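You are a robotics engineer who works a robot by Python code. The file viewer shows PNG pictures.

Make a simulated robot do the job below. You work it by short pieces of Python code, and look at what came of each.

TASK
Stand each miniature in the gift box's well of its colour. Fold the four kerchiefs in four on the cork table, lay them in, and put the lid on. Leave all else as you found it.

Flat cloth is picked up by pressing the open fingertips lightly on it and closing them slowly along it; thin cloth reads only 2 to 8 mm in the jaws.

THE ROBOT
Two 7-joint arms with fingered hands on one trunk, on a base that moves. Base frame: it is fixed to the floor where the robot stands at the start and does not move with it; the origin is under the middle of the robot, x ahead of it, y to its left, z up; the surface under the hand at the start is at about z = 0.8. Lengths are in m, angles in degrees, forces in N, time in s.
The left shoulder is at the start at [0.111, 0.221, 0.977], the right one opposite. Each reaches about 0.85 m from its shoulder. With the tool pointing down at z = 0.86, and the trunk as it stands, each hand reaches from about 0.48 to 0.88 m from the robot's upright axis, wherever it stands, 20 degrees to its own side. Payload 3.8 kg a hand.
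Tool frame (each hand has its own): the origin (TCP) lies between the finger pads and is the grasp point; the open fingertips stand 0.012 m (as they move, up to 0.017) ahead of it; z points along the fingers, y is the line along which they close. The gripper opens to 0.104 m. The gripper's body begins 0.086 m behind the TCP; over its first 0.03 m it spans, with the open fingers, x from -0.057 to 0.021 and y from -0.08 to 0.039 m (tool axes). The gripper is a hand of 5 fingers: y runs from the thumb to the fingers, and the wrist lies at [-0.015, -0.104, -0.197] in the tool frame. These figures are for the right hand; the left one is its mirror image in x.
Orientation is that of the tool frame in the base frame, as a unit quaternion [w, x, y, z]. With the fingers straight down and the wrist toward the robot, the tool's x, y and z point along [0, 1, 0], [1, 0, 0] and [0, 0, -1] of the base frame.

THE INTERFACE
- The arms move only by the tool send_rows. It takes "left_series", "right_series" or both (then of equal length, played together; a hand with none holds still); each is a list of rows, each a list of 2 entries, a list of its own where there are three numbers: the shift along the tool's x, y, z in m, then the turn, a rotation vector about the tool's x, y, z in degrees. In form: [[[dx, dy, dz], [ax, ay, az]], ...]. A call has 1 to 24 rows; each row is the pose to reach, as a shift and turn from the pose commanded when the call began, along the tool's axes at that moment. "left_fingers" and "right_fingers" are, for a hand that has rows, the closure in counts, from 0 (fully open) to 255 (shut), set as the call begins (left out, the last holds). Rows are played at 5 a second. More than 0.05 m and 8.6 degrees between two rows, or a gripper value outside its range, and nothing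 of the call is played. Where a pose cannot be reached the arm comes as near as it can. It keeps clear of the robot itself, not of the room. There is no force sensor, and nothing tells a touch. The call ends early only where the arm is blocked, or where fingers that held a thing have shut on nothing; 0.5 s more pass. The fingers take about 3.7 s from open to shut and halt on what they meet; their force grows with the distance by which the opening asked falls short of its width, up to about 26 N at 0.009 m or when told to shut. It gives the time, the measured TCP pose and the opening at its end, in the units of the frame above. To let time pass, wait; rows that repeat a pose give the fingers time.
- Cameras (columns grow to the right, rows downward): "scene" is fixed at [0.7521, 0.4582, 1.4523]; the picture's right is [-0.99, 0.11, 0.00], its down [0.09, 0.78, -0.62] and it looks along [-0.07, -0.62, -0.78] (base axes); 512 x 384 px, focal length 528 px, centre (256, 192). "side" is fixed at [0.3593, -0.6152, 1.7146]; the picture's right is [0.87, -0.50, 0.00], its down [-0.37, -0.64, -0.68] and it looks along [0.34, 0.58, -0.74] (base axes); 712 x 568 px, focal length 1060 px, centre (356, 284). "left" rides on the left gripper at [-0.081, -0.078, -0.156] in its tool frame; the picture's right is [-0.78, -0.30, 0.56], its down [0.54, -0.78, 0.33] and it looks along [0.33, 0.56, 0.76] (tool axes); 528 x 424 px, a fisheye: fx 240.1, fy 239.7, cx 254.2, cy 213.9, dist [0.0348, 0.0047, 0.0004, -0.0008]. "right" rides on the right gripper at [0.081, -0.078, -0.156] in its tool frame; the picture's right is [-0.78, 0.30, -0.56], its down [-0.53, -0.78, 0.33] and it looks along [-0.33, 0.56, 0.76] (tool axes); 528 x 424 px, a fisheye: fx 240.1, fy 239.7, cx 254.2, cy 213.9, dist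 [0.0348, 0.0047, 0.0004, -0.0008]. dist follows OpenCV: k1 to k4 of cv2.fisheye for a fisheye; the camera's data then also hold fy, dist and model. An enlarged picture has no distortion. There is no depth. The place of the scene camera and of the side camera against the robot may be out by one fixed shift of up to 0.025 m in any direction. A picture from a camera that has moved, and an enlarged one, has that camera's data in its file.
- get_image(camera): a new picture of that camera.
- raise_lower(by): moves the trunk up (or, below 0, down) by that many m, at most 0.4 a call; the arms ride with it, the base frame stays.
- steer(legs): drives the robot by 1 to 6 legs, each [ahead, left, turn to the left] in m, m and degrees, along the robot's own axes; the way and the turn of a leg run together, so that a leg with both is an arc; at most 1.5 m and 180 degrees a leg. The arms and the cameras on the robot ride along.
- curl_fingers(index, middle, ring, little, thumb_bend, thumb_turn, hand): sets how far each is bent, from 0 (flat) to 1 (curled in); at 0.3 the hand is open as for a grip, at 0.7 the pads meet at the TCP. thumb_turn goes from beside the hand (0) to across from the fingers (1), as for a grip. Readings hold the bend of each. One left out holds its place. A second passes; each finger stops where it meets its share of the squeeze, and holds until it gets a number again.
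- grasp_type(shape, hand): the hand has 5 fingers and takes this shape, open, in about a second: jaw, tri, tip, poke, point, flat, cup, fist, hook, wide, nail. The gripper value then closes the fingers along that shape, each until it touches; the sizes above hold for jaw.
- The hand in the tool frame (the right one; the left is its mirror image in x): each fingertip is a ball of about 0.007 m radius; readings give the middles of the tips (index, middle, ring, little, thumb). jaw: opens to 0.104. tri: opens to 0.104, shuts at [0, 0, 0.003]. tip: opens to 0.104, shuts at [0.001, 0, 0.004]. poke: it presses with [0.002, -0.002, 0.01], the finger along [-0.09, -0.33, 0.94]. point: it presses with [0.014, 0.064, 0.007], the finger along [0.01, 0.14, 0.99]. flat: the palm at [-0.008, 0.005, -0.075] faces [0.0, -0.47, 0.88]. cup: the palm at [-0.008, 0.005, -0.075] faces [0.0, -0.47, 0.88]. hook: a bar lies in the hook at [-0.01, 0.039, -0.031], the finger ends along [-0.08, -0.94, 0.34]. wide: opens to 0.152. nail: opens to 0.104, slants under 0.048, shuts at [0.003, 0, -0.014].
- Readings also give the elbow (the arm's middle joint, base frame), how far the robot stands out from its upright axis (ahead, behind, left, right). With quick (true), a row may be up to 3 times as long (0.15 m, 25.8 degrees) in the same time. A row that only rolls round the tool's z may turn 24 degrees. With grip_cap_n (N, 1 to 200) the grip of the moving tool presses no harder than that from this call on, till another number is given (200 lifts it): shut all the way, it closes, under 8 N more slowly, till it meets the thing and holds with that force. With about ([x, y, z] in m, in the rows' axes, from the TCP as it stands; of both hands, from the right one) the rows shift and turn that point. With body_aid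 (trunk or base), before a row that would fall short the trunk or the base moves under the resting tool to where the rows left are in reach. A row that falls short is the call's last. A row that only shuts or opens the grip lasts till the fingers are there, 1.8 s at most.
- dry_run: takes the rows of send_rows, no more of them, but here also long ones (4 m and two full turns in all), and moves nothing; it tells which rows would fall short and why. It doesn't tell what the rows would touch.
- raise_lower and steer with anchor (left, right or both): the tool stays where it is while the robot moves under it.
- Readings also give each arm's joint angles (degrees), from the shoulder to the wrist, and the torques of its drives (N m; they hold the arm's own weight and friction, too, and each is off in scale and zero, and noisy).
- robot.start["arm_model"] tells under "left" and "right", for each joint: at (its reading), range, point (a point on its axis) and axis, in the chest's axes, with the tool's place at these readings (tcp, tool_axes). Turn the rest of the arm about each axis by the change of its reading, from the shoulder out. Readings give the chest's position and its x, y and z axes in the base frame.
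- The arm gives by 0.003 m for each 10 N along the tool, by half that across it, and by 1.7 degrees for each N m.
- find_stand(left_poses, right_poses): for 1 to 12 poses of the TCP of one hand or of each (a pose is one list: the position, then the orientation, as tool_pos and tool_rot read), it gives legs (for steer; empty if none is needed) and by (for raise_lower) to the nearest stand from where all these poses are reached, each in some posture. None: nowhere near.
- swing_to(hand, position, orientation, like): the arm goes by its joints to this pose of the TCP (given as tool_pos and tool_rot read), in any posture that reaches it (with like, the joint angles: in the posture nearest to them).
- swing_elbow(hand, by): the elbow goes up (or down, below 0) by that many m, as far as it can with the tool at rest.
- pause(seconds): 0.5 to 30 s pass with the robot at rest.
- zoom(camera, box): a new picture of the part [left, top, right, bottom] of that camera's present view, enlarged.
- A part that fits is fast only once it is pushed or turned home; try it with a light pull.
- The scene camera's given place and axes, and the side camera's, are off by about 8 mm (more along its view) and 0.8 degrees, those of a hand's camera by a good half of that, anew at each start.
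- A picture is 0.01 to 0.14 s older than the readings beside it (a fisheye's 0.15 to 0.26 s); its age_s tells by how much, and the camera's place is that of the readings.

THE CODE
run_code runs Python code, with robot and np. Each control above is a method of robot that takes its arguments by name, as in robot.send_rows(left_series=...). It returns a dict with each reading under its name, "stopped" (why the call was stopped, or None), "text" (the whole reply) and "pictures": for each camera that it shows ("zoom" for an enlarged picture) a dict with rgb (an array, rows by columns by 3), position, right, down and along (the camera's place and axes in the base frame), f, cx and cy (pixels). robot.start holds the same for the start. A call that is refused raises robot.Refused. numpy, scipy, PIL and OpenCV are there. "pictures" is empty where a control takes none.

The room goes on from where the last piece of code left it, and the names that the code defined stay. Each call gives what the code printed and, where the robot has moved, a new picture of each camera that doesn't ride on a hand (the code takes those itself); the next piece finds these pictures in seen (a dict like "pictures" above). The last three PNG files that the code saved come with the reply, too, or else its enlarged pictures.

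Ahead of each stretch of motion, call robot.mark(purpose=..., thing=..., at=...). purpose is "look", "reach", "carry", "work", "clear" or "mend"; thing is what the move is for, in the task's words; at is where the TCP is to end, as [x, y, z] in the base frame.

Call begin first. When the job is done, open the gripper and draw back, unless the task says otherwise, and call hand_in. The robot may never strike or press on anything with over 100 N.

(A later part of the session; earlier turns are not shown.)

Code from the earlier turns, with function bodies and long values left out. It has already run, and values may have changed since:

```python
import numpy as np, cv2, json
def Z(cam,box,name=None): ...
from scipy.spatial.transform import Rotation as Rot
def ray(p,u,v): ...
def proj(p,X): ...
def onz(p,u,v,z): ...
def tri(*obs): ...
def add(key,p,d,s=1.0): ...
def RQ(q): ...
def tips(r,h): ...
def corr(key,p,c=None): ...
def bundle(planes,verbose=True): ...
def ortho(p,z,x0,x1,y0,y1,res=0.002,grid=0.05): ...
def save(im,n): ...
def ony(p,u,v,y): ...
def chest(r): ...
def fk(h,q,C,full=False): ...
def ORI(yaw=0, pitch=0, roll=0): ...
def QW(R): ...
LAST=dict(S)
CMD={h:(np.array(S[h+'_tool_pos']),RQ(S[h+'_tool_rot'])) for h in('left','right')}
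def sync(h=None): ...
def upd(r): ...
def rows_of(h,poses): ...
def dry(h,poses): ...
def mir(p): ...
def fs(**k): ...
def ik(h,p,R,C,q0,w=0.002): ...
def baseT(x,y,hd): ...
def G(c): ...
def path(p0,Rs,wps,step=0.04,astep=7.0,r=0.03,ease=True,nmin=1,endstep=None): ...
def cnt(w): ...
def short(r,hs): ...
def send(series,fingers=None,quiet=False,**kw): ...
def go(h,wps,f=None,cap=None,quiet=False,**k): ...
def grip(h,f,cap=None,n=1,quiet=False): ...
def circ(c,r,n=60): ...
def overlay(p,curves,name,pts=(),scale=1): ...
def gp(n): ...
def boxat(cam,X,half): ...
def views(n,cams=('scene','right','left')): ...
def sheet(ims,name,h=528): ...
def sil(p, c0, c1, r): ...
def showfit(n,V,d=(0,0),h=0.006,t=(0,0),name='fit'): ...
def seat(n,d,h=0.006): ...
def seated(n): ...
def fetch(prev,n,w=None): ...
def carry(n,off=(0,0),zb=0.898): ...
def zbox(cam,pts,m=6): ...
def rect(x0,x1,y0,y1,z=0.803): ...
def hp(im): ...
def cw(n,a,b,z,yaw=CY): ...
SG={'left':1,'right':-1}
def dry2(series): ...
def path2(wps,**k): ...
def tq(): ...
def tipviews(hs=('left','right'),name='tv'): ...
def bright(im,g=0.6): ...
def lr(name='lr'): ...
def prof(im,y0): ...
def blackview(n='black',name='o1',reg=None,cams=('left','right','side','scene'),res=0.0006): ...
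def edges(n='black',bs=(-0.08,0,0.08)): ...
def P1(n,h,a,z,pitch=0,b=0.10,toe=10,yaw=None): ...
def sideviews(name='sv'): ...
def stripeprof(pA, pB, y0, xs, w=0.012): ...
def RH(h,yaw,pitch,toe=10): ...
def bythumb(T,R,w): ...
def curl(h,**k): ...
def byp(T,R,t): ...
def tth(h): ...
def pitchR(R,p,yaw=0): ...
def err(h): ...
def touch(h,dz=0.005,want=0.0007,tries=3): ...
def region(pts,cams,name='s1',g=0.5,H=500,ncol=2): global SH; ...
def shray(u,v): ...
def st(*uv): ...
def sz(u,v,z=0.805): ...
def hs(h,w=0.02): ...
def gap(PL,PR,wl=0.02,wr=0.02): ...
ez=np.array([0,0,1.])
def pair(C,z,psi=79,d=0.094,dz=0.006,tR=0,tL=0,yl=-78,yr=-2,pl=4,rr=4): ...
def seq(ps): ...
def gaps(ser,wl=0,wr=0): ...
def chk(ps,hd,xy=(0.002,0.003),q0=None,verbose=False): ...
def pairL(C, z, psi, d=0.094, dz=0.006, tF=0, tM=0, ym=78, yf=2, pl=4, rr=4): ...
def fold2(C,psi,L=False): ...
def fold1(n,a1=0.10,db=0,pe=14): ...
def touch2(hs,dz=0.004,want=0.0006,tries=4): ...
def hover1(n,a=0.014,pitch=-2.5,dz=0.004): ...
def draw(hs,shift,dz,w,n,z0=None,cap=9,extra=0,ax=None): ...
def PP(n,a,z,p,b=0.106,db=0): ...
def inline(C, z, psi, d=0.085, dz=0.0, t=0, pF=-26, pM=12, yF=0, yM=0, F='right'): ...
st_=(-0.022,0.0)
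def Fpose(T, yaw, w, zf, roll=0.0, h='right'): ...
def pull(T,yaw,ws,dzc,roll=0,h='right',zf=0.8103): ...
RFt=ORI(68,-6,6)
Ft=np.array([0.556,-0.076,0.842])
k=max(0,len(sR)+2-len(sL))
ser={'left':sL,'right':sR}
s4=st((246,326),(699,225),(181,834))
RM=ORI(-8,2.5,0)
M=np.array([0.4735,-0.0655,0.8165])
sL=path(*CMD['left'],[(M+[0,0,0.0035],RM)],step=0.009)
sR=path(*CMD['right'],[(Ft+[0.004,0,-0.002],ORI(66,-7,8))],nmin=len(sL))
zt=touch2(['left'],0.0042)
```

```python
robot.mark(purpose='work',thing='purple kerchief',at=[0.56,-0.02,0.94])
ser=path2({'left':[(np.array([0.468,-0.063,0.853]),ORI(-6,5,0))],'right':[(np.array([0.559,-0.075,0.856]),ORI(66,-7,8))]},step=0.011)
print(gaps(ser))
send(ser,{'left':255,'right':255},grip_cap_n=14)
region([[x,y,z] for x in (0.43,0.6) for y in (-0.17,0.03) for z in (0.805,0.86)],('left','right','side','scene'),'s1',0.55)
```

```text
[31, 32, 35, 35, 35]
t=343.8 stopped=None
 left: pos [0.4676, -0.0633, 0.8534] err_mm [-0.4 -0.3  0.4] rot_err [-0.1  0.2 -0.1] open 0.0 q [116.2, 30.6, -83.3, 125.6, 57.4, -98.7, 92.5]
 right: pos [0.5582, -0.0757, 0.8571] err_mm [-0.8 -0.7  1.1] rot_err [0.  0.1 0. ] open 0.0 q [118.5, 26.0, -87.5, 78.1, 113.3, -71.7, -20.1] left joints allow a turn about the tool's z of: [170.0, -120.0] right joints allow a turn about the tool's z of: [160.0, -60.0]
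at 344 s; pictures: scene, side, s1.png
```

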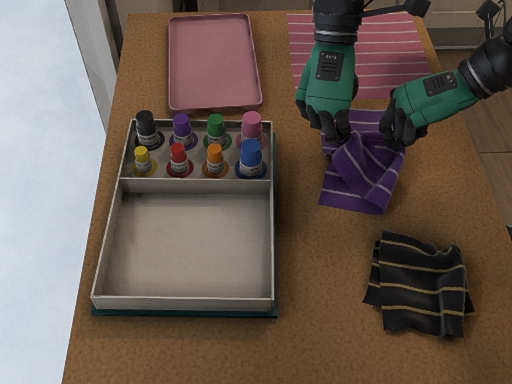

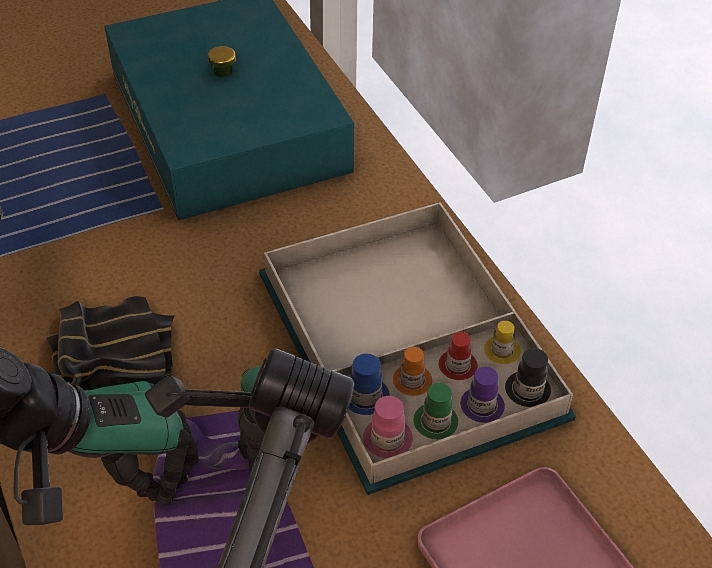

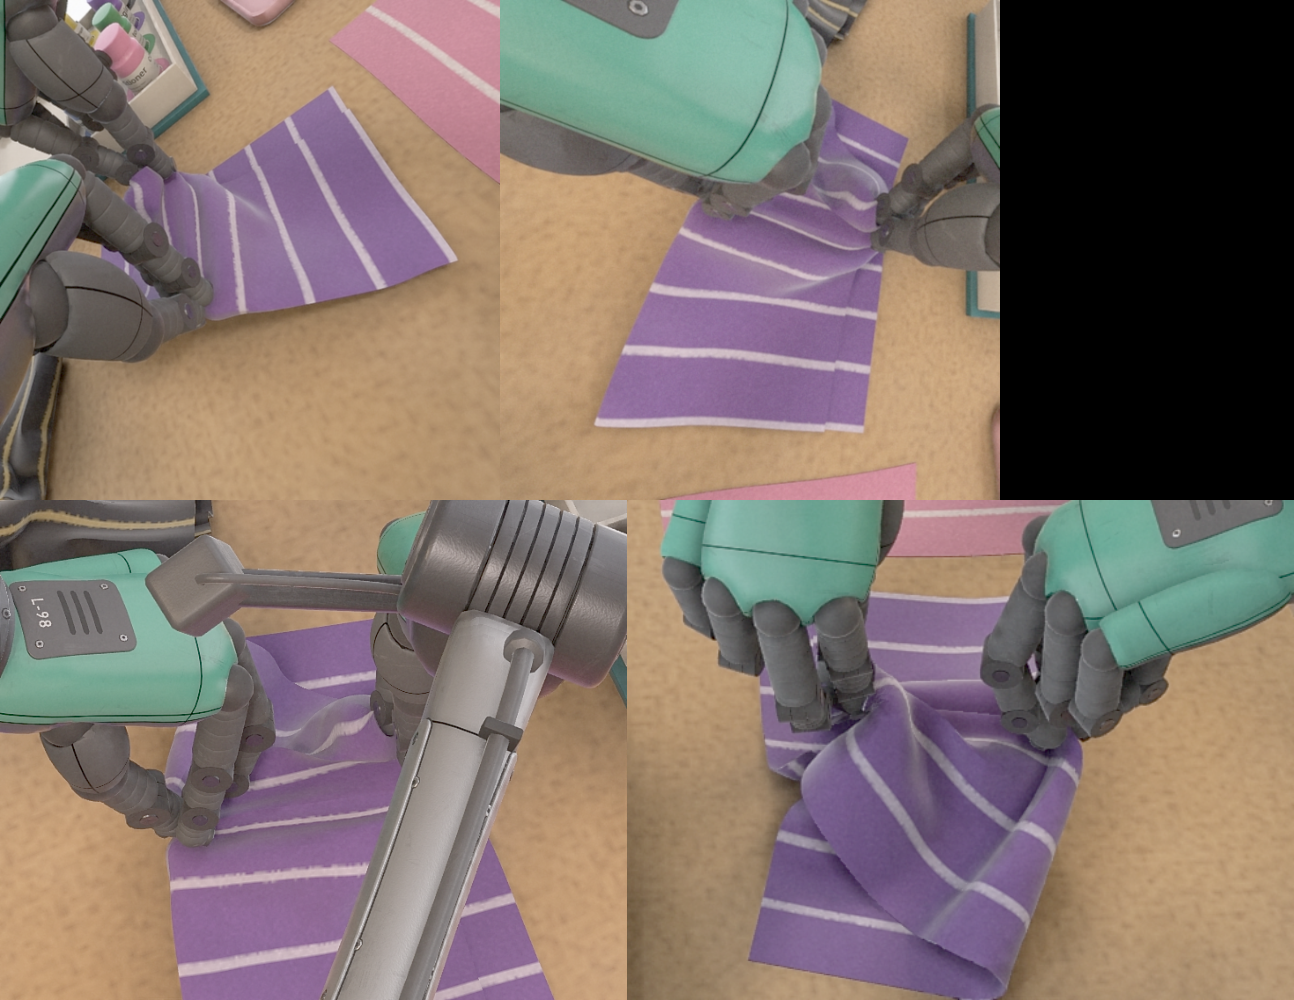

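```python
print('low s5',st((213,173),(880,268)),'s6',st((247,148),(876,315),(513,897)))
def ORL(yaw,lean,psi,t=0):
    # tool at yaw, leaning away from the robot by lean about the axis across psi; t = lean about psi
    v=np.array([np.cos(np.radians(psi)),np.sin(np.radians(psi)),0])
    return Rot.from_rotvec(v*np.radians(t))*pitchR(ORI(yaw),-lean,psi)
def pr2(C,z,psi,yF,lF,yM,lM,d=0.094,dz=0,t=0):
    v=np.array([np.cos(np.radians(psi)),np.sin(np.radians(psi)),0]);C=np.r_[C[:2],z]
    return {'left':(C-v*d/2+[0,0,dz],ORL(psi+yM,-lM,psi,t)),'right':(C+v*d/2,ORL(psi+yF,lF,psi,t))}
C0=np.array([0.513,-0.069,0]);psi=-8;u=np.array([np.cos(np.radians(82)),np.sin(np.radians(82)),0])
for yF,lF,yM,lM in [(74,10,2,5),(50,22,2,10),(30,30,0,13),(10,33,0,15),(0,35,0,15),(10,33,-15,15),(10,33,15,15)]:
    ps=[pr2(C0+u*0.05+[0.01,0,0],0.95,psi,yF,lF,yM,lM),pr2(C0-u*0.08+[0.01,0,0],0.825,psi,yF,lF,yM,lM,t=10)]
    print(yF,lF,yM,lM,gap(ps[0]['left'],ps[0]['right'],0,0),gap(ps[0]['left'],ps[0]['right'],0.025,0.025),chk(ps,-8.1,st_))
```

```text
low s5 (array([ 0.5758, -0.0996,  0.8012]), [np.float64(3.2), np.float64(3.2)]) s6 (array([ 0.5718, -0.1305,  0.8024]), [np.float64(2.6), np.float64(2.2), np.float64(0.4)])
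74 10 2 5 (39, 2, 20) (35, 2, 20) l: err 0.0 margin (12, 'j6') elbow 107-123 | r: err 0.0 margin (37, 'j2') elbow 61-81
50 22 2 10 (36, 2, 20) (27, 2, 20) l: err 0.0 margin (11, 'j6') elbow 110-127 | r: err 0.0 margin (34, 'j2') elbow 57-80
30 30 0 13 (35, 2, 20) (22, 1, 19) l: err 0.0 margin (11, 'j6') elbow 113-129 | r: err 0.0 margin (27, 'j6') elbow 50-78
10 33 0 15 (35, 2, 20) (21, 1, 19) l: err 0.0 margin (11, 'j6') elbow 114-131 | r: err 0.0 margin (20, 'j6') elbow 42-78
0 35 0 15 (37, 7, 20) (22, 7, 19) l: err 0.0 margin (11, 'j6') elbow 114-131 | r: err 0.0 margin (14, 'j6') elbow 33-75
10 33 -15 15 (35, 7, 20) (20, 6, 19) l: err 0.0 margin (12, 'j4') elbow 117-132 | r: err 0.0 margin (20, 'j6') elbow 42-78
10 33 15 15 (34, 2, 20) (19, 1, 19) l: err 0.0 margin (3, 'j6') elbow 108-128 | r: err 0.0 margin (20, 'j6') elbow 42-78
at 344 s; pictures: none, as the robot has not moved
```

```python
psi=-8;v=np.array([np.cos(np.radians(psi)),np.sin(np.radians(psi)),0]);u=np.array([-v[1],v[0],0])
Mh=np.array([0.475,-0.06,0.995])
wl=[(np.array([0.468,-0.062,0.91]),ORL(psi+2,-10,psi)),(Mh,ORL(psi,-14,psi))]
wr=[(np.array([0.561,-0.075,0.90]),ORL(psi+45,22,psi)),(Mh+v*0.082+[0,0,-0.045],ORL(psi+25,32,psi))]
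ser=path2({'left':wl,'right':wr},step=0.02,astep=7)
print(gaps(ser),[l for l in dry2(ser).split('\n') if 'fingertips' not in l])
if min(gaps(ser))>10:
    robot.mark(purpose='mend',thing='purple kerchief',at=Mh.tolist())
    send(ser)
    region([[x,y,z] for x in (0.43,0.6) for y in (-0.14,0.02) for z in (0.81,1.0)],('left','right','side','scene'),'s1',0.55)
```

```text
[35, 35, 35, 33, 31, 30, 28, 28, 28] ['every row is in reach']
t=346.1 stopped=None
 left: pos [0.474, -0.0602, 0.9955] err_mm [-1.  -0.2  0.5] rot_err [-0.1  0.1  0.1] open 0.0 q [130.9, 30.2, -74.5, 120.6, 66.6, -102.2, 84.4]
 right: pos [0.5558, -0.0718, 0.9509] err_mm [-0.4 -0.4  0.9] rot_err [ 0.  -0.2  0.2] open 0.0 q [133.2, 15.0, -93.9, 62.3, 116.4, -89.0, 28.2] left joints allow a turn about the tool's z of: [230.0, -110.0] right joints allow a turn about the tool's z of: [70.0, -70.0]
at 347 s; pictures: scene, side, s1.png
```

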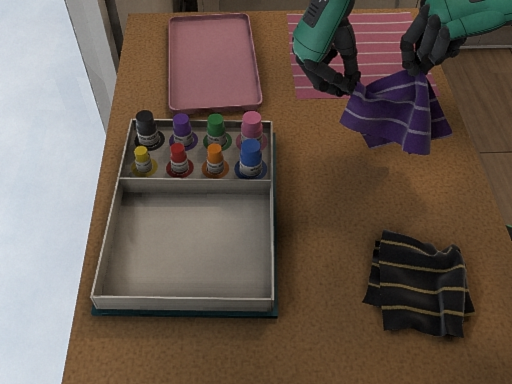

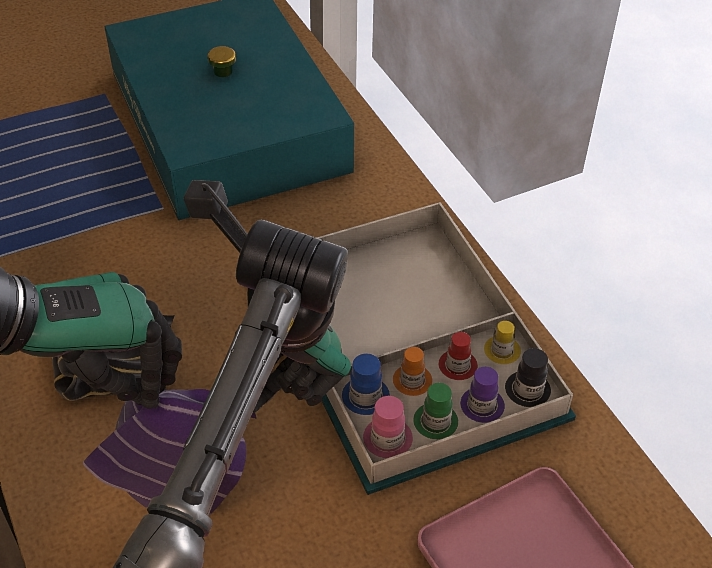

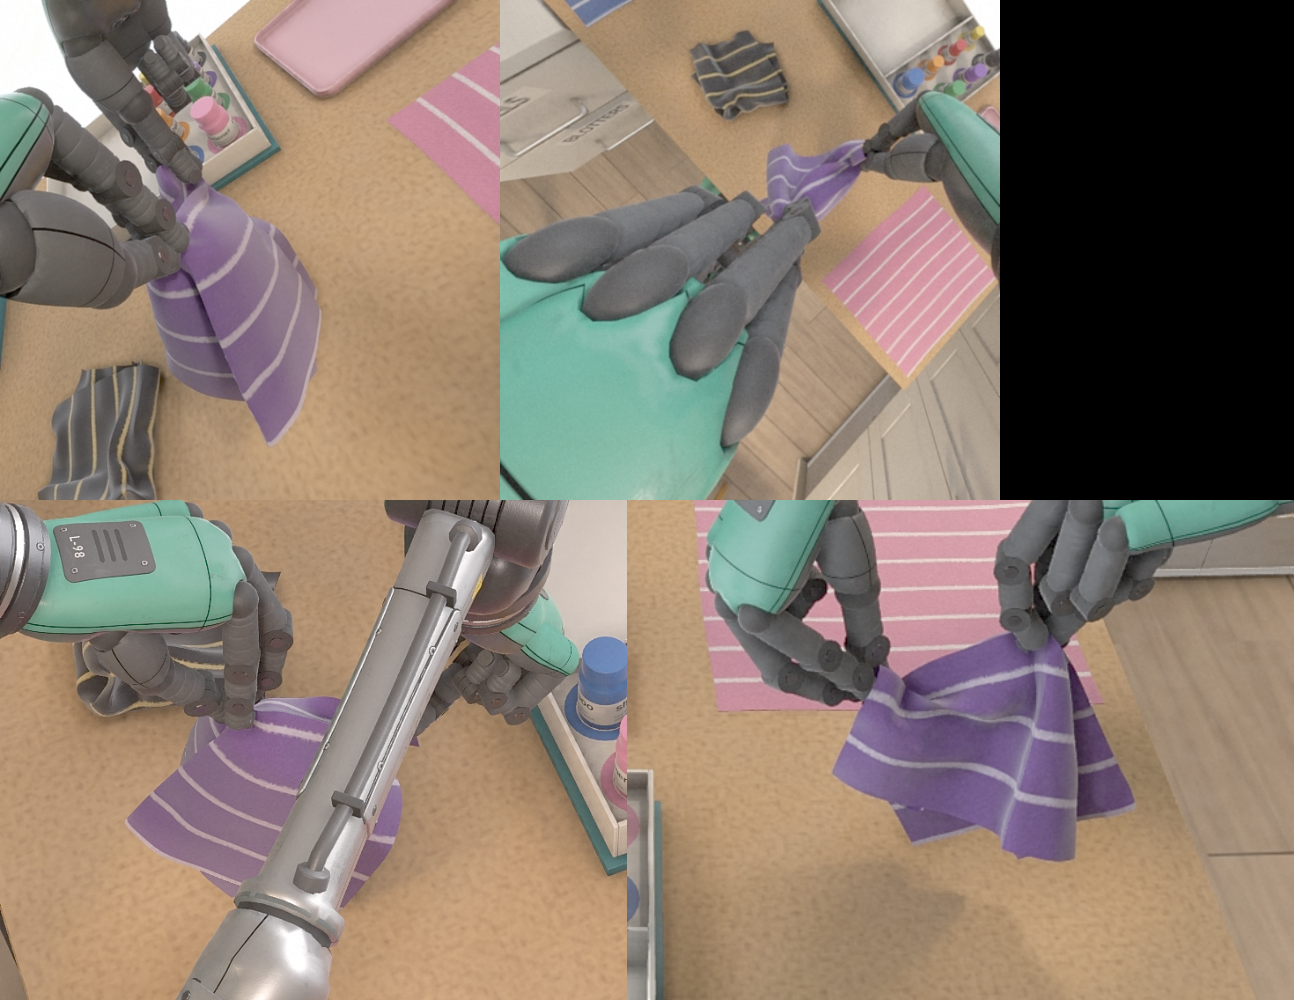

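```python
region([[x,y,z] for x in (0.43,0.58) for y in (-0.12,-0.01) for z in (0.83,0.99)],('left','side','scene'),'s1',0.55,H=640)
p=Z('right',[200,130,340,260],'zr') if False else None
```

```text
at 347 s; pictures: s1.png
```

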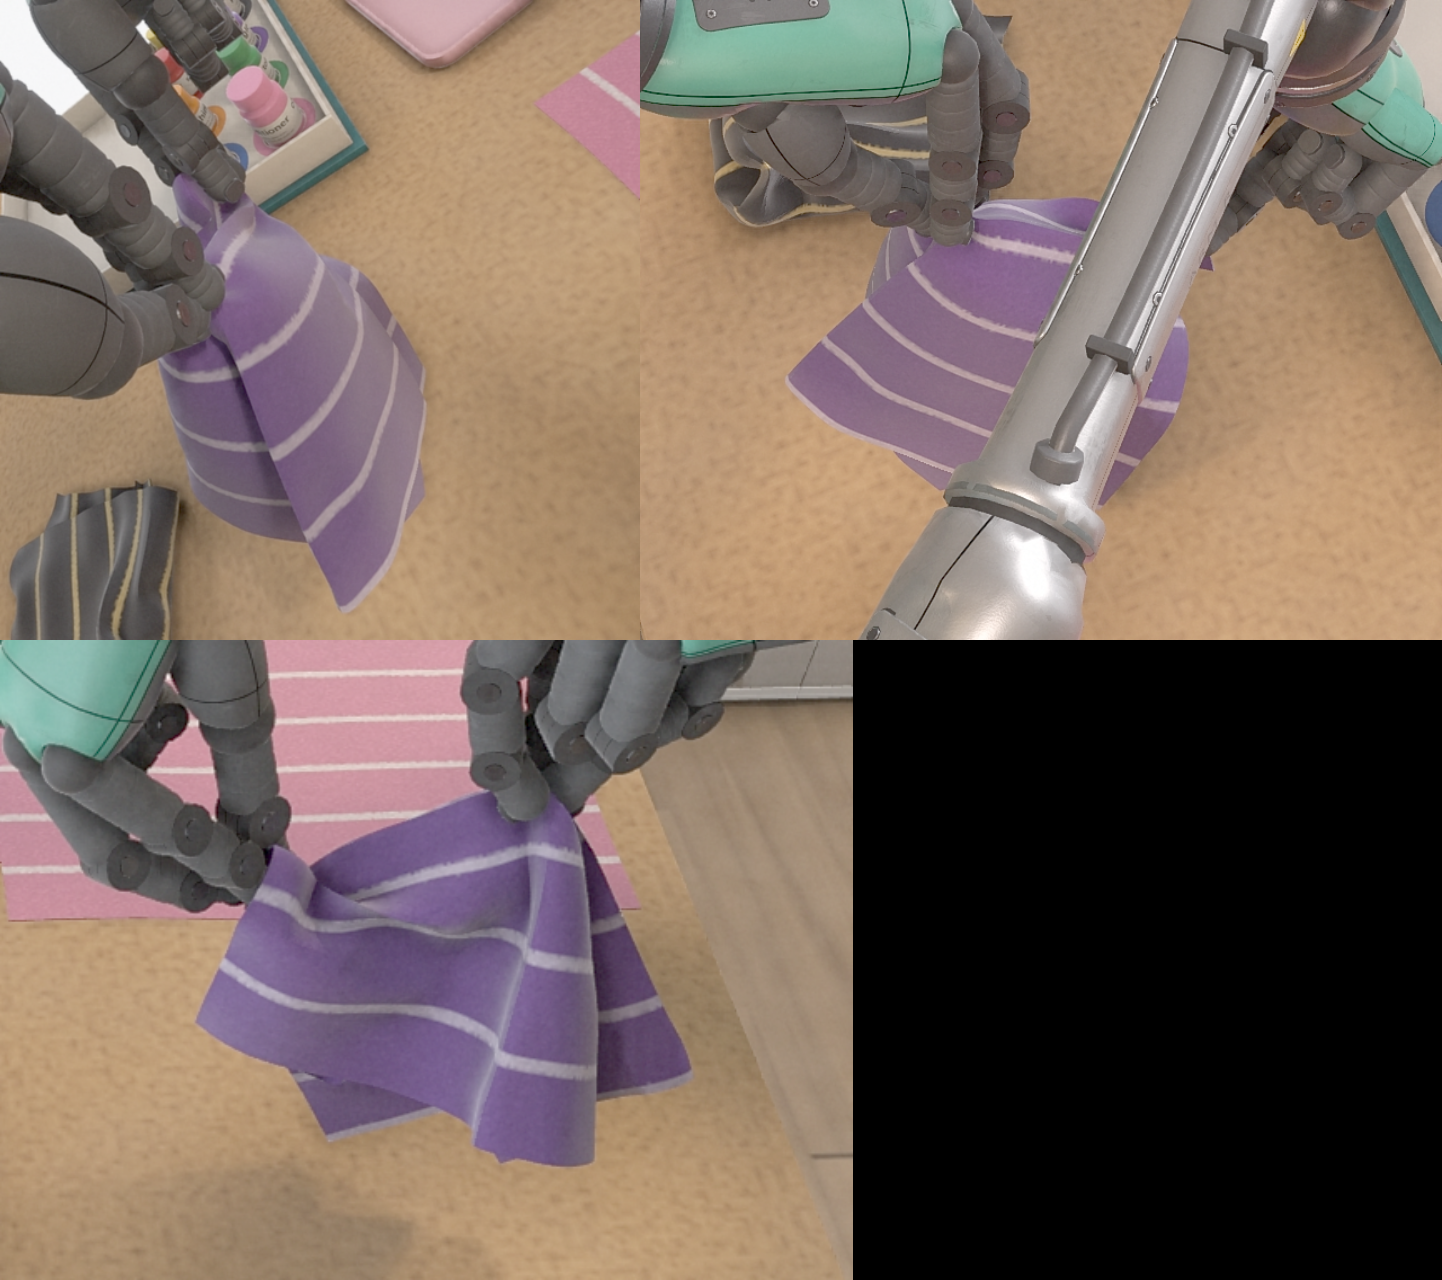

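```python
print('R crease end',st((345,610),(788,378),(692,1075)))
for a in [(356,272),(395,325),(424,378),(424,495)]:
    for b in [(1185,323),(1178,406),(1138,463),(1100,505)]:
        r_=st(a,b)
        if r_[1][0]<4: print(a,b,r_)
for a in [(395,325),(424,378),(424,495)]:
    for b in [(328,1138),(297,1078)]: print('scene',a,b,st(a,b))
print('tip',st((500,1162),(300,540)),st((500,1162),(194,500)),st((594,1162),(194,500)))
print('top L corner',st((197,1020),(1212,268)))
pr=zbox('right',[[x,y,z] for x in (0.47,0.58) for y in (-0.11,-0.03) for z in (0.85,0.95)],1);save(bright(pr['rgb'],0.55),'zr')
```

```text
R crease end (array([ 0.4125, -0.0269,  0.8922]), [np.float64(1.5), np.float64(1.4), np.float64(0.3)])
(356, 272) (1178, 406) (array([ 0.5367, -0.0906,  0.8643]), [np.float64(1.6), np.float64(1.6)])
(395, 325) (1138, 463) (array([ 0.5186, -0.0882,  0.8357]), [np.float64(1.4), np.float64(1.4)])
(424, 378) (1100, 505) (array([ 0.5027, -0.0815,  0.8076]), [np.float64(1.9), np.float64(1.9)])
scene (395, 325) (328, 1138) (array([ 0.5147, -0.0814,  0.8245]), [np.float64(10.3), np.float64(10.3)])
scene (395, 325) (297, 1078) (array([ 0.5173, -0.0897,  0.8368]), [np.float64(0.8), np.float64(0.8)])
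scene (424, 378) (328, 1138) (array([ 0.5017, -0.0838,  0.8092]), [np.float64(1.8), np.float64(1.8)])
scene (424, 378) (297, 1078) (array([ 0.5045, -0.0918,  0.8237]), [np.float64(12.6), np.float64(12.6)])
scene (424, 495) (328, 1138) (array([ 0.4808, -0.0669,  0.8086]), [np.float64(28.3), np.float64(28.3)])
scene (424, 495) (297, 1078) (array([ 0.4841, -0.0749,  0.8263]), [np.float64(38.0), np.float64(38.0)])
tip (array([ 0.4592, -0.0159,  0.8606]), [np.float64(12.5), np.float64(12.5)]) (array([0.4786, 0.0099, 0.8935]), [np.float64(8.5), np.float64(8.5)]) (array([0.4637, 0.0118, 0.9015]), [np.float64(4.1), np.float64(4.1)])
top L corner (array([ 0.5678, -0.0618,  0.8986]), [np.float64(0.0), np.float64(0.0)])
at 347 s; pictures: zr.png
```

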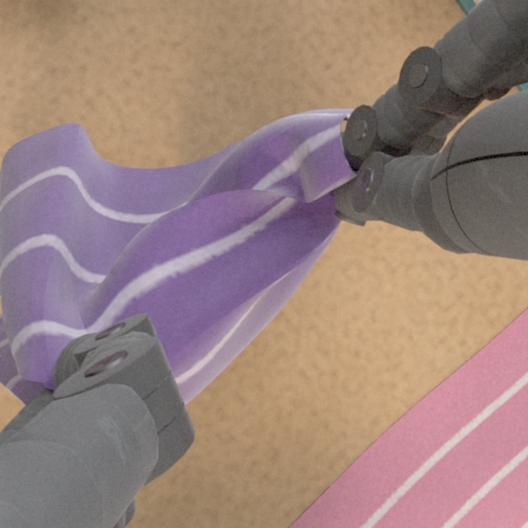

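```python
A1=(Mh+v*0.076+[0,0,-0.068],ORL(psi+35,36,psi))
A2=(Mh+v*0.105+[0,0,-0.068],ORL(psi+55,36,psi))
A3=(Mh+v*0.098+[0,0,-0.05],ORL(psi+88,34,psi))
s1=path(*CMD['right'],[A1],step=0.012);s2=[A1,A1]+path(*A1,[A2,A3],step=0.015,astep=8,r=0.015)
L=CMD['left']
print([gap(L,p,0,0.03)[0] for p in s1+s2],[l for l in dry('right',s1+s2).split('\n') if 'fingertips' not in l])
if min(gap(L,p,0,0.04)[0] for p in s1+s2)>10:
    send({'right':s1},quiet=True)
    send({'right':s2},{'right':cnt(0.05)})
    region([[x,y,z] for x in (0.43,0.59) for y in (-0.13,0.0) for z in (0.82,0.99)],('left','right','side','scene'),'s1',0.55,H=560)
```

```text
[31, 39, 39, 39, 47, 58, 66, 71, 78, 86, 81, 79] ['right hand would fall short: row 11, 12 (row 11: the arm is stretched; short by 0.003 m and 6.0 degrees; no clear posture reaches the last pose from here; it does with the base 0.1 m ahead and 0.0 to the left; it does with the tool turned by [24.0, -5.0, -17.0] degrees about the base axes; with body_aid the robot looks for a place from which the rows are in reach)']
t=350.9 stopped=None
 right: pos [0.5726, -0.0749, 0.9411] err_mm [ 0.6 -1.3 -3.9] rot_err [-4.6  1.1 -7.1] open 0.0503 q [121.3, -6.8, -72.3, 9.5, 120.8, -109.8, -38.4] right hand out of reach, approached as far as the arm can: row 9 (row 9: the arm is stretched; short by 0.003 m and 6.0 degrees) right joints allow a turn about the tool's z of: [0.0, 0.0]
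at 352 s; pictures: scene, side, s1.png
```

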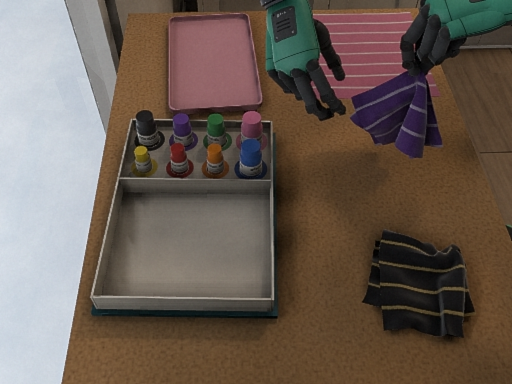

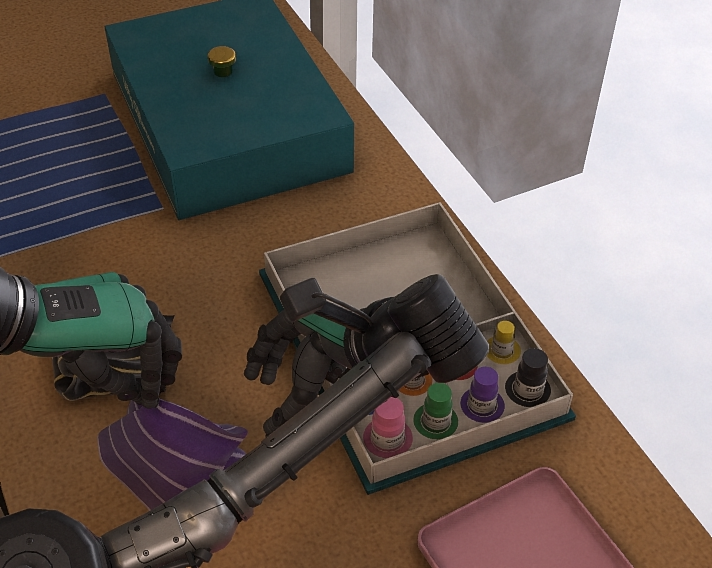

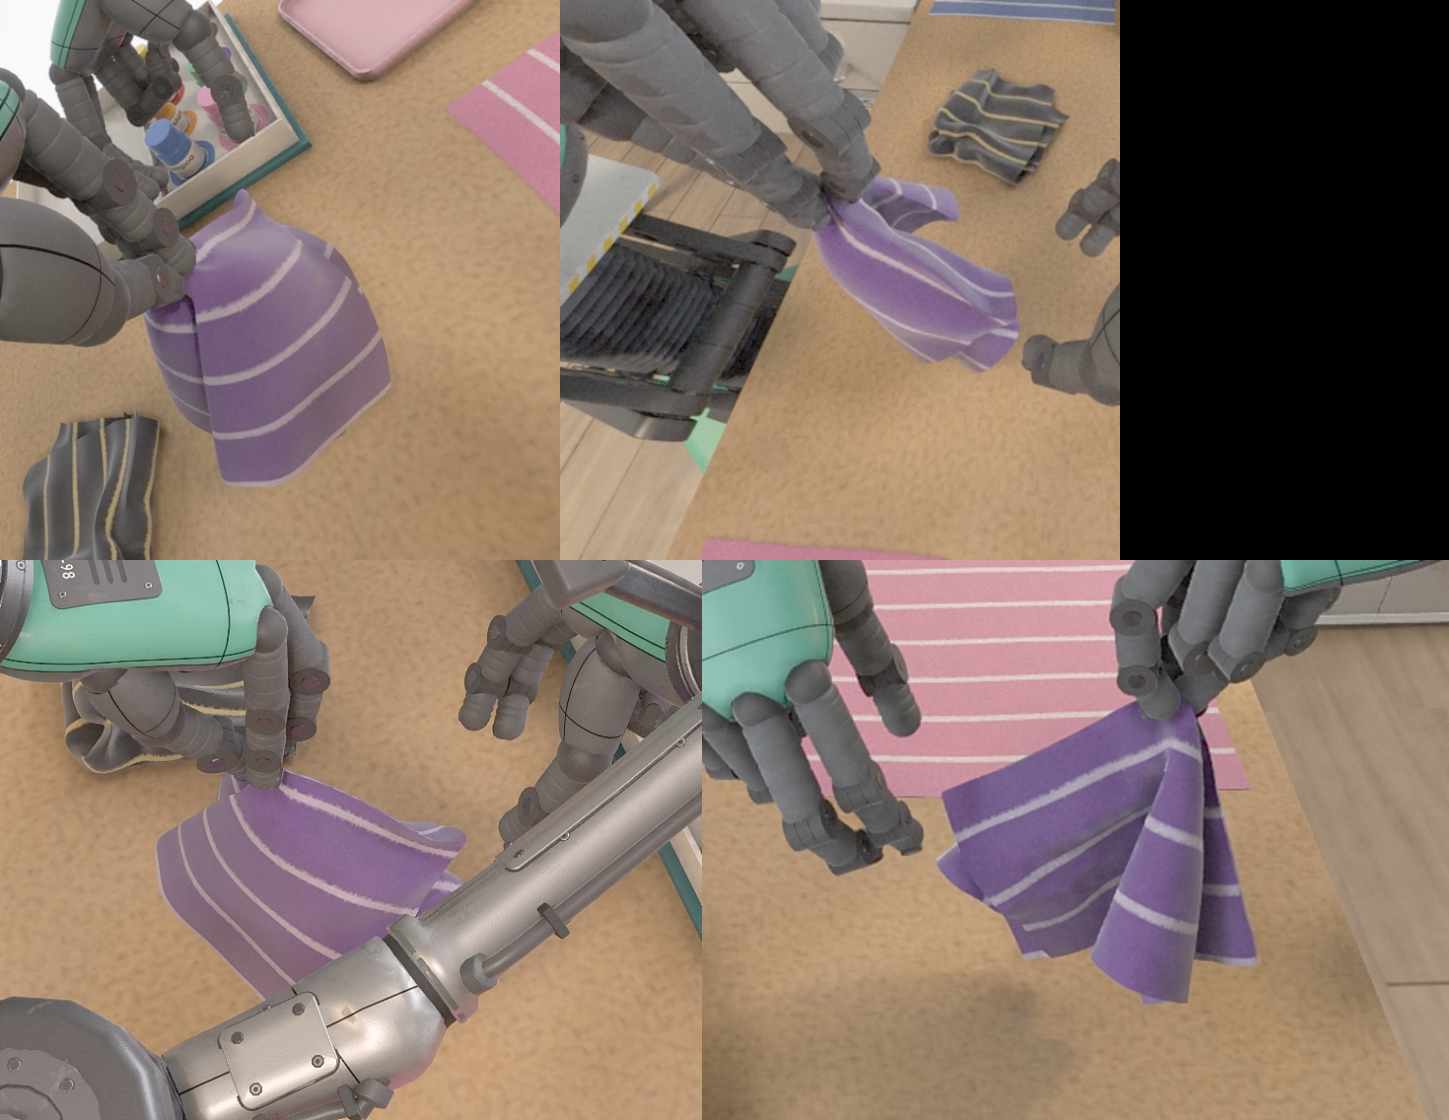

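```python
print('top tip',st((240,190),(465,835),(943,793)))
print('top s4',st((247,222),(453,856)),st((247,222),(1017,328)))
print('top s3',st((1016,295),(958,838)),st((1016,295),(462,830),(958,838)))
print('low tip',st((458,885),(938,860)),st((1017,340),(938,860)))
print('top s5',st((303,240),(938,362)),'low s5',st((330,248),(990,366)),st((330,248),(980,368)))
print(np.round(tips(LAST,'right')[[0,1,4]],4),np.round(tips(LAST,'left')[[0,1,4]],4))
region([[x,y,z] for x in (0.5,0.57) for y in (-0.11,-0.045) for z in (0.89,0.96)],('left','right','side','scene'),'s1',0.55,H=560)
```

```text
top tip (array([ 0.5483, -0.0867,  0.9206]), [np.float64(1.0), np.float64(0.9), np.float64(0.5)])
top s4 (array([ 0.5454, -0.0775,  0.8978]), [np.float64(0.6), np.float64(0.6)]) (array([ 0.5449, -0.0805,  0.8983]), [np.float64(3.2), np.float64(3.2)])
top s3 (array([ 0.5445, -0.0686,  0.9115]), [np.float64(0.1), np.float64(0.1)]) (array([ 0.5467, -0.0712,  0.91  ]), [np.float64(3.6), np.float64(6.4), np.float64(3.1)])
low tip (array([ 0.5444, -0.0843,  0.8839]), [np.float64(0.8), np.float64(0.8)]) (array([ 0.5437, -0.0871,  0.8814]), [np.float64(0.5), np.float64(0.5)])
top s5 (array([ 0.5061, -0.1015,  0.9076]), [np.float64(2.9), np.float64(2.9)]) low s5 (array([ 0.5244, -0.1013,  0.8607]), [np.float64(2.2), np.float64(2.2)]) (array([ 0.5197, -0.1027,  0.8677]), [np.float64(1.3), np.float64(1.3)])
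[[ 0.5726 -0.0414  0.9391]
 [ 0.5869 -0.0471  0.9293]
 [ 0.5616 -0.1061  0.9414]] [[ 0.4709 -0.0681  0.993 ]
 [ 0.4822 -0.0563  0.9919]
 [ 0.4692 -0.0596  0.9918]]
at 352 s; pictures: s1.png
```

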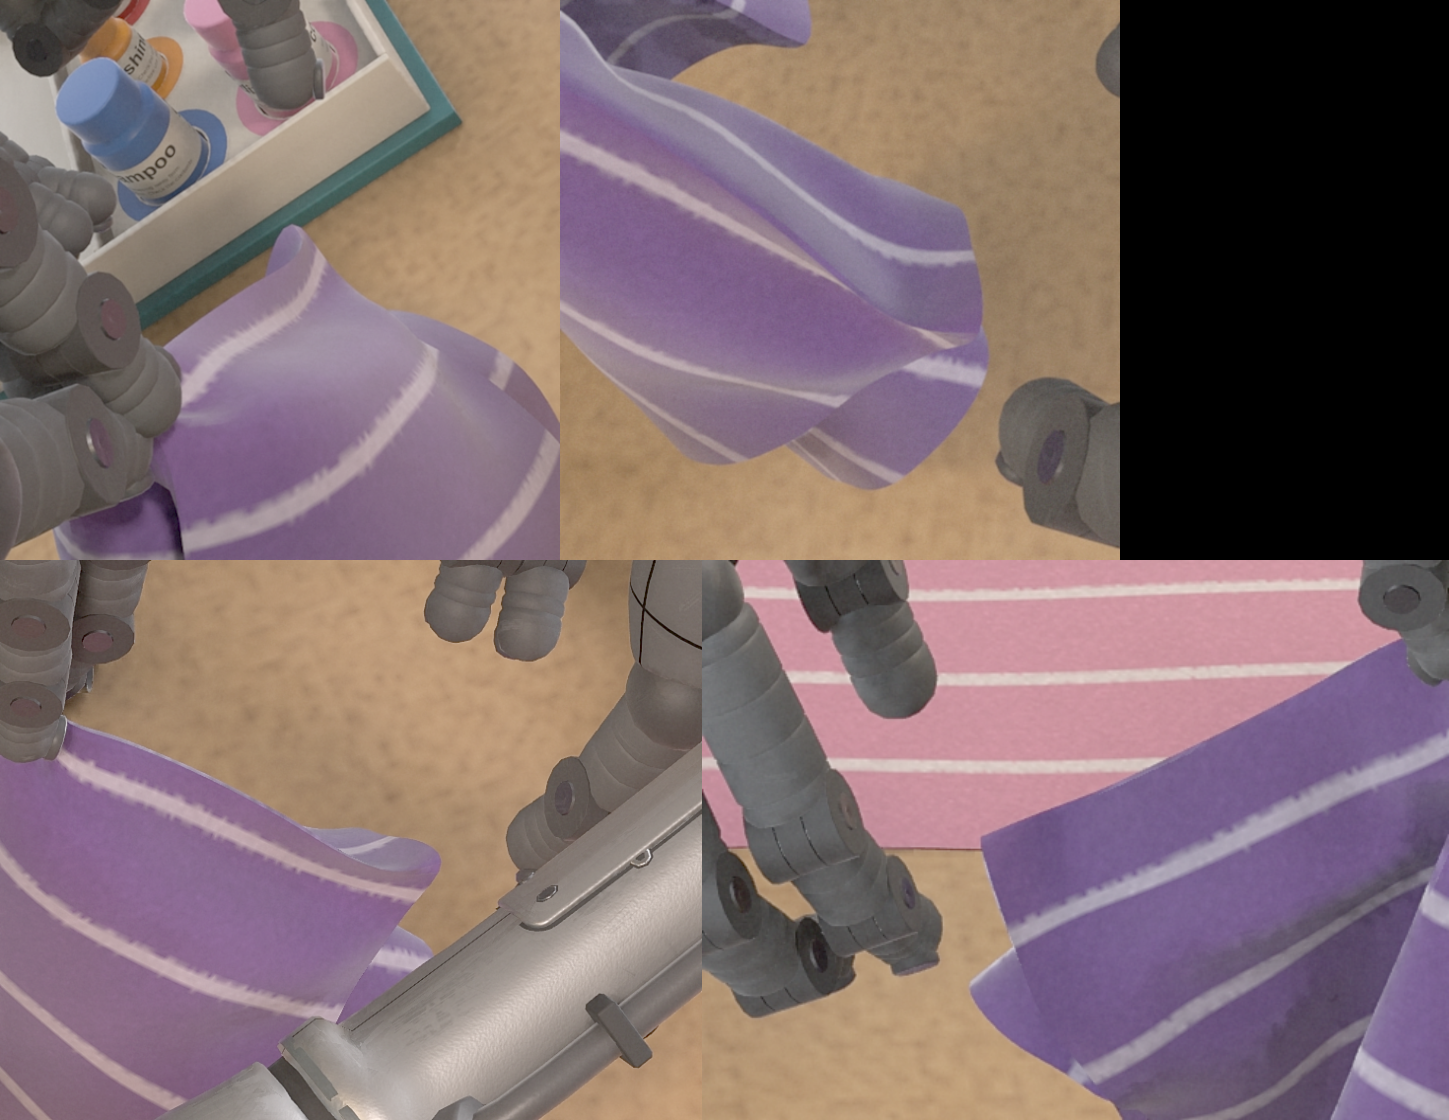

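```python
def safe(ser,wl=0,wr=0,mg=10):
    s={h:(ser[h] if h in ser else [CMD[h]]*len(list(ser.values())[0])) for h in SG}
    n=max(len(x) for x in s.values());s={h:x+[x[-1]]*(n-len(x)) for h,x in s.items()}
    g=gaps(s,wl,wr);t=[l for l in dry2({h:s[h][:24] for h in ser}).split('\n') if 'fingertips' not in l]
    print('gap',min(g),t);return min(g)>=mg and t==['every row is in reach']
psi=-17
B1=(np.array([0.553,-0.086,0.938]),ORL(73,27,psi));B2=(np.array([0.513,-0.0775,0.911]),ORL(73,26,psi))
s=path(*CMD['right'],[B1,B2],step=0.014,astep=5,r=0.012)
if safe({'right':s},0,0.06):
    robot.mark(purpose='reach',thing='purple kerchief',at=B2[0].round(3).tolist())
    send({'right':s},{'right':cnt(0.058)})
    print(np.round(tips(LAST,'right')[[0,1,4]],4))
    region([[x,y,z] for x in (0.47,0.57) for y in (-0.125,-0.03) for z in (0.87,0.96)],('left','right','side','scene'),'s1',0.55,H=520)
```

```text
gap 34 ['every row is in reach']
t=353.5 stopped=None
 right: pos [0.5123, -0.0735, 0.9085] err_mm [-0.7  4.  -2.5] rot_err [-4.7  1.5 -7.3] open 0.0569 q [108.8, 26.4, -68.3, 77.1, 116.1, -86.4, -10.2] right joints allow a turn about the tool's z of: [60.0, -50.0]
[[ 0.5177 -0.0363  0.9048]
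 [ 0.5326 -0.0444  0.8985]
 [ 0.4962 -0.1073  0.9092]]
at 354 s; pictures: scene, side, s1.png
```

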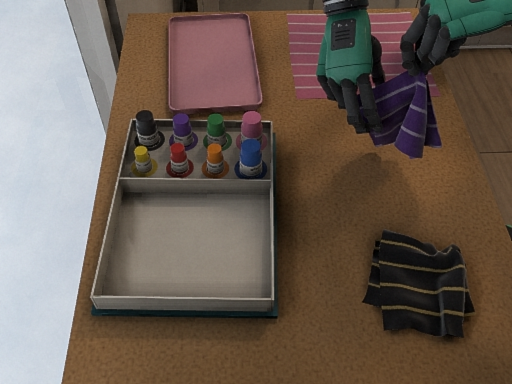

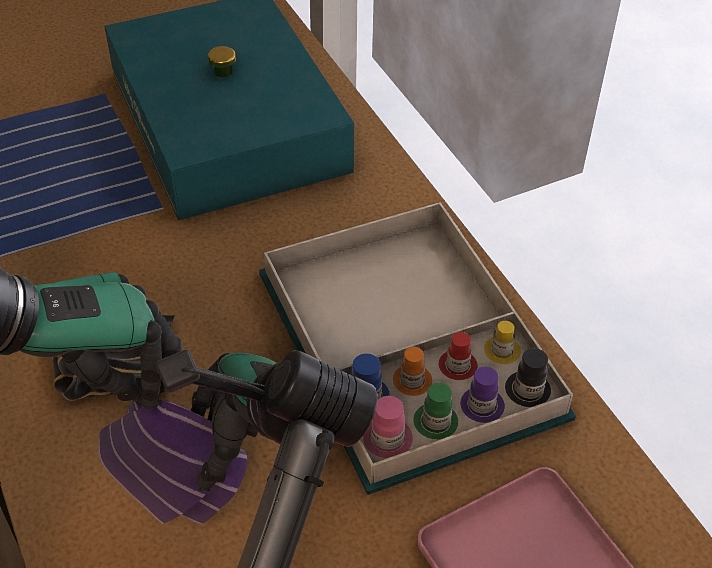

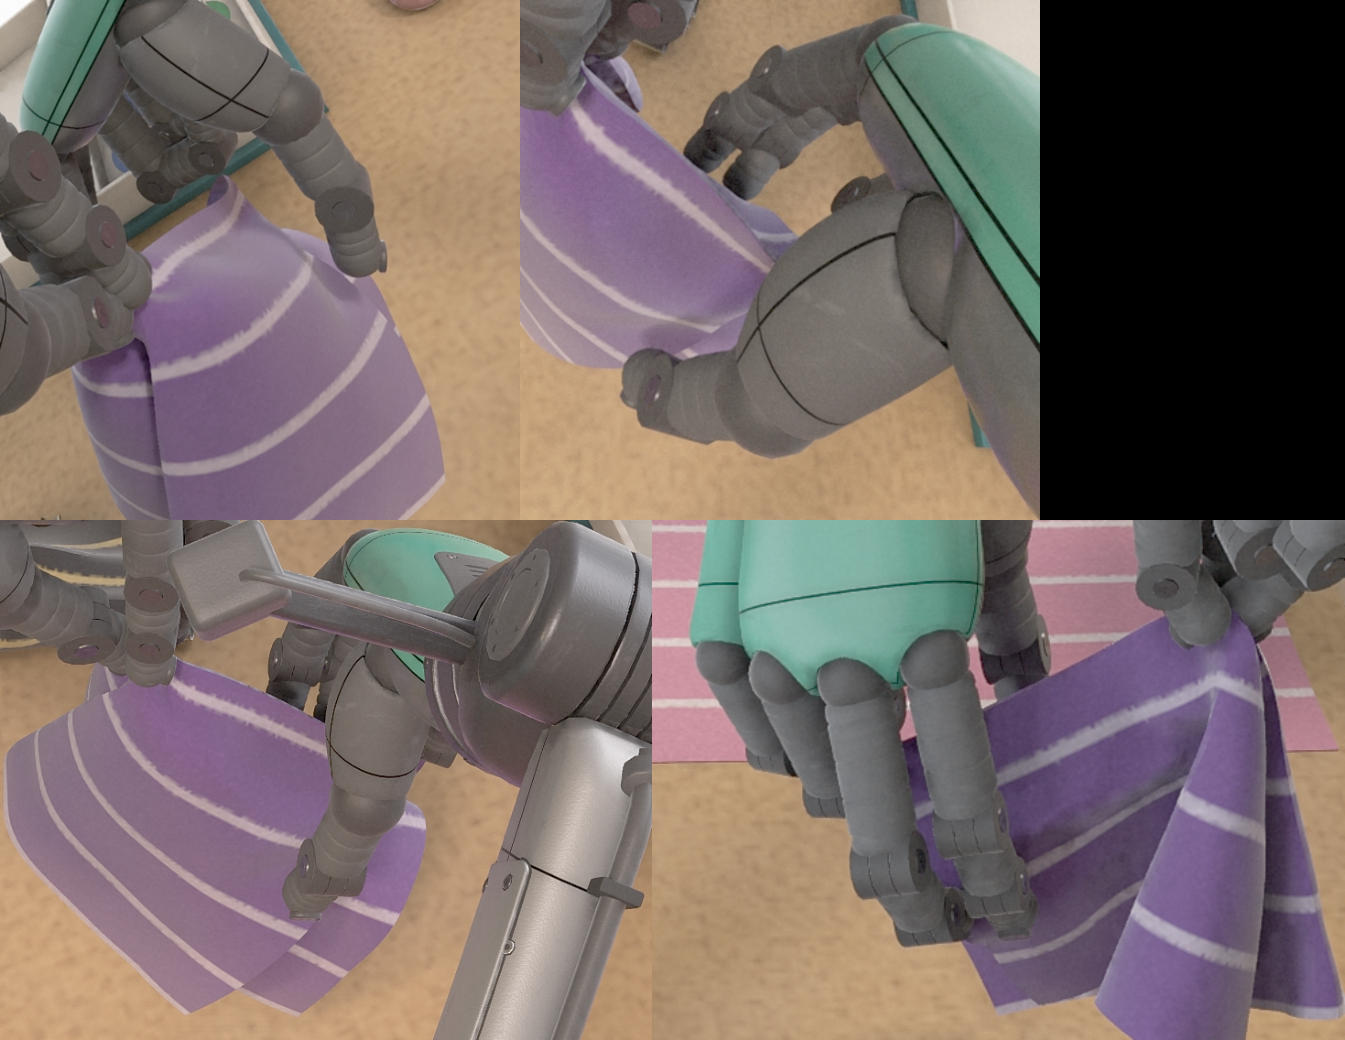

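```python
sync('right')
p0,R_=CMD['right']
send({'right':[(p0+np.array([0.001,-0.002,0.001])*min(k,5)/5,R_) for k in range(1,11)]},{'right':255},grip_cap_n=14)
region([[x,y,z] for x in (0.47,0.57) for y in (-0.125,-0.03) for z in (0.87,0.96)],('left','right','side','scene'),'s1',0.55,H=520)
```

```text
t=358.6 stopped=None
 right: pos [0.5133, -0.0756, 0.909] err_mm [ 0.  -0.1 -0.5] rot_err [0.  0.1 0. ] open 0.0 q [108.9, 26.4, -68.2, 76.7, 116.1, -86.7, -10.5] right joints allow a turn about the tool's z of: [60.0, -50.0]
at 359 s; pictures: scene, side, s1.png
```

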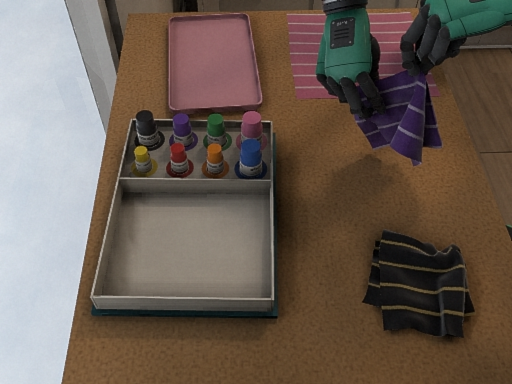

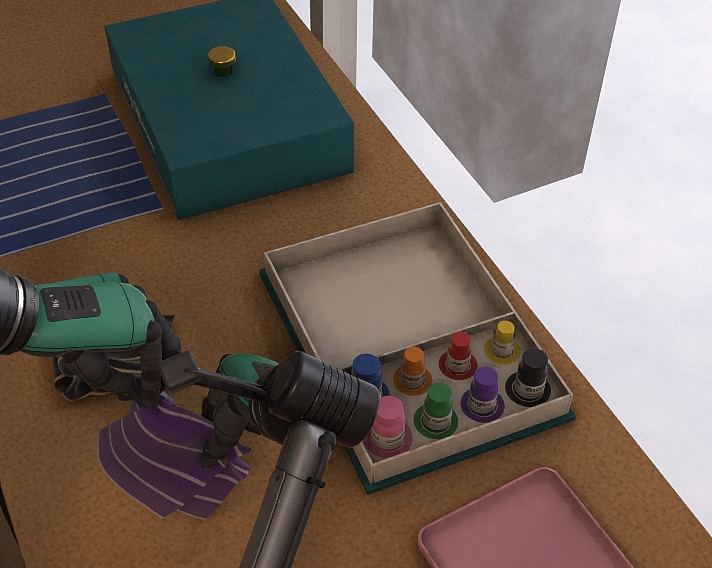

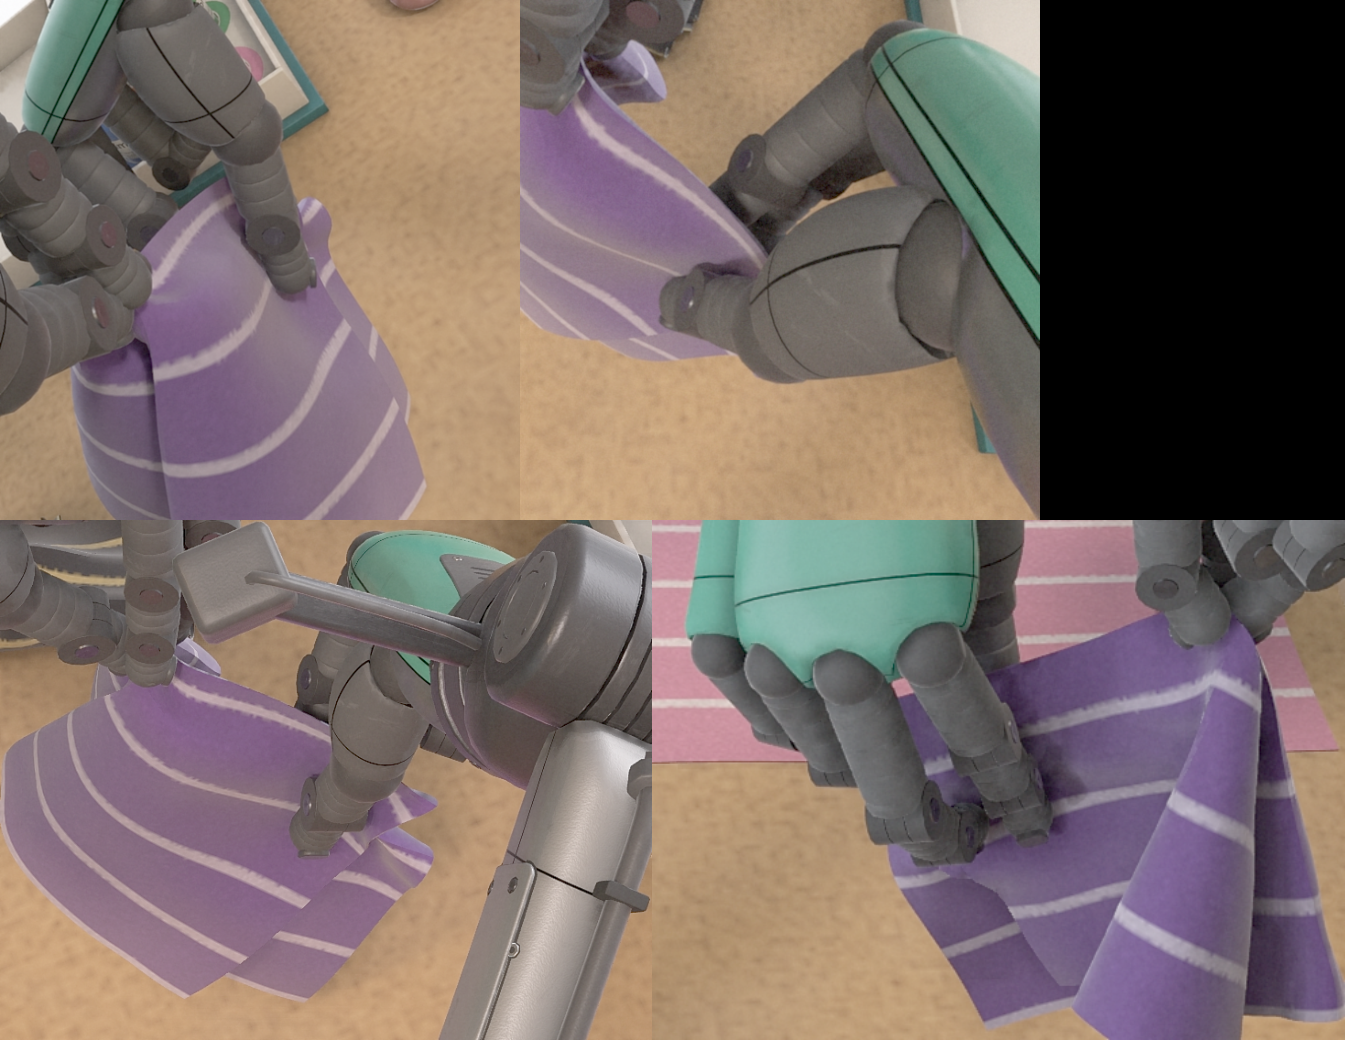

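```python
psi=-10;v=np.array([np.cos(np.radians(psi)),np.sin(np.radians(psi)),0]);u=np.array([-v[1],v[0],0])
M0=CMD['left'][0];M1=np.array([0.468,-0.025,0.952]);wl=[];wr=[]
for f,ang,ps,ln,yw,lm in [(0.3,48,-17,21,72,12),(0.65,30,-13,14,76,8),(1,13,-10,8,79,5)]:
    m=M0+(M1-M0)*f;vv=np.array([np.cos(np.radians(ps)),np.sin(np.radians(ps)),0])
    wl.append((m,ORL(-6,-lm,psi)));wr.append((m+0.093*(vv*np.cos(np.radians(ang))-ez*np.sin(np.radians(ang))),ORL(yw,ln,psi)))
ser=path2({'left':wl,'right':wr},step=0.014,astep=5,r=0.02)
if safe(ser):
    robot.mark(purpose='work',thing='purple kerchief',at=wr[-1][0].round(3).tolist())
    send(ser,{'left':255,'right':255},grip_cap_n=16)
    region([[x,y,z] for x in (0.44,0.61) for y in (-0.10,0.03) for z in (0.805,0.96)],('left','right','side','scene'),'s1',0.55,H=520)
```

```text
gap 29 ['every row is in reach']
t=360.6 stopped=None
 left: pos [0.468, -0.0251, 0.9523] err_mm [ 0.  -0.1  0.3] rot_err [-0.1  0.2  0.1] open 0.0 q [125.5, 36.7, -73.7, 124.0, 71.5, -102.2, 84.3]
 right: pos [0.5562, -0.0404, 0.9308] err_mm [-1.   0.3 -0.3] rot_err [-0.2 -0.3  0.1] open 0.0 q [113.6, 17.1, -68.3, 68.0, 110.4, -85.0, -30.3] left joints allow a turn about the tool's z of: [230.0, -120.0] right joints allow a turn about the tool's z of: [160.0, -40.0]
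at 361 s; pictures: scene, side, s1.png
```

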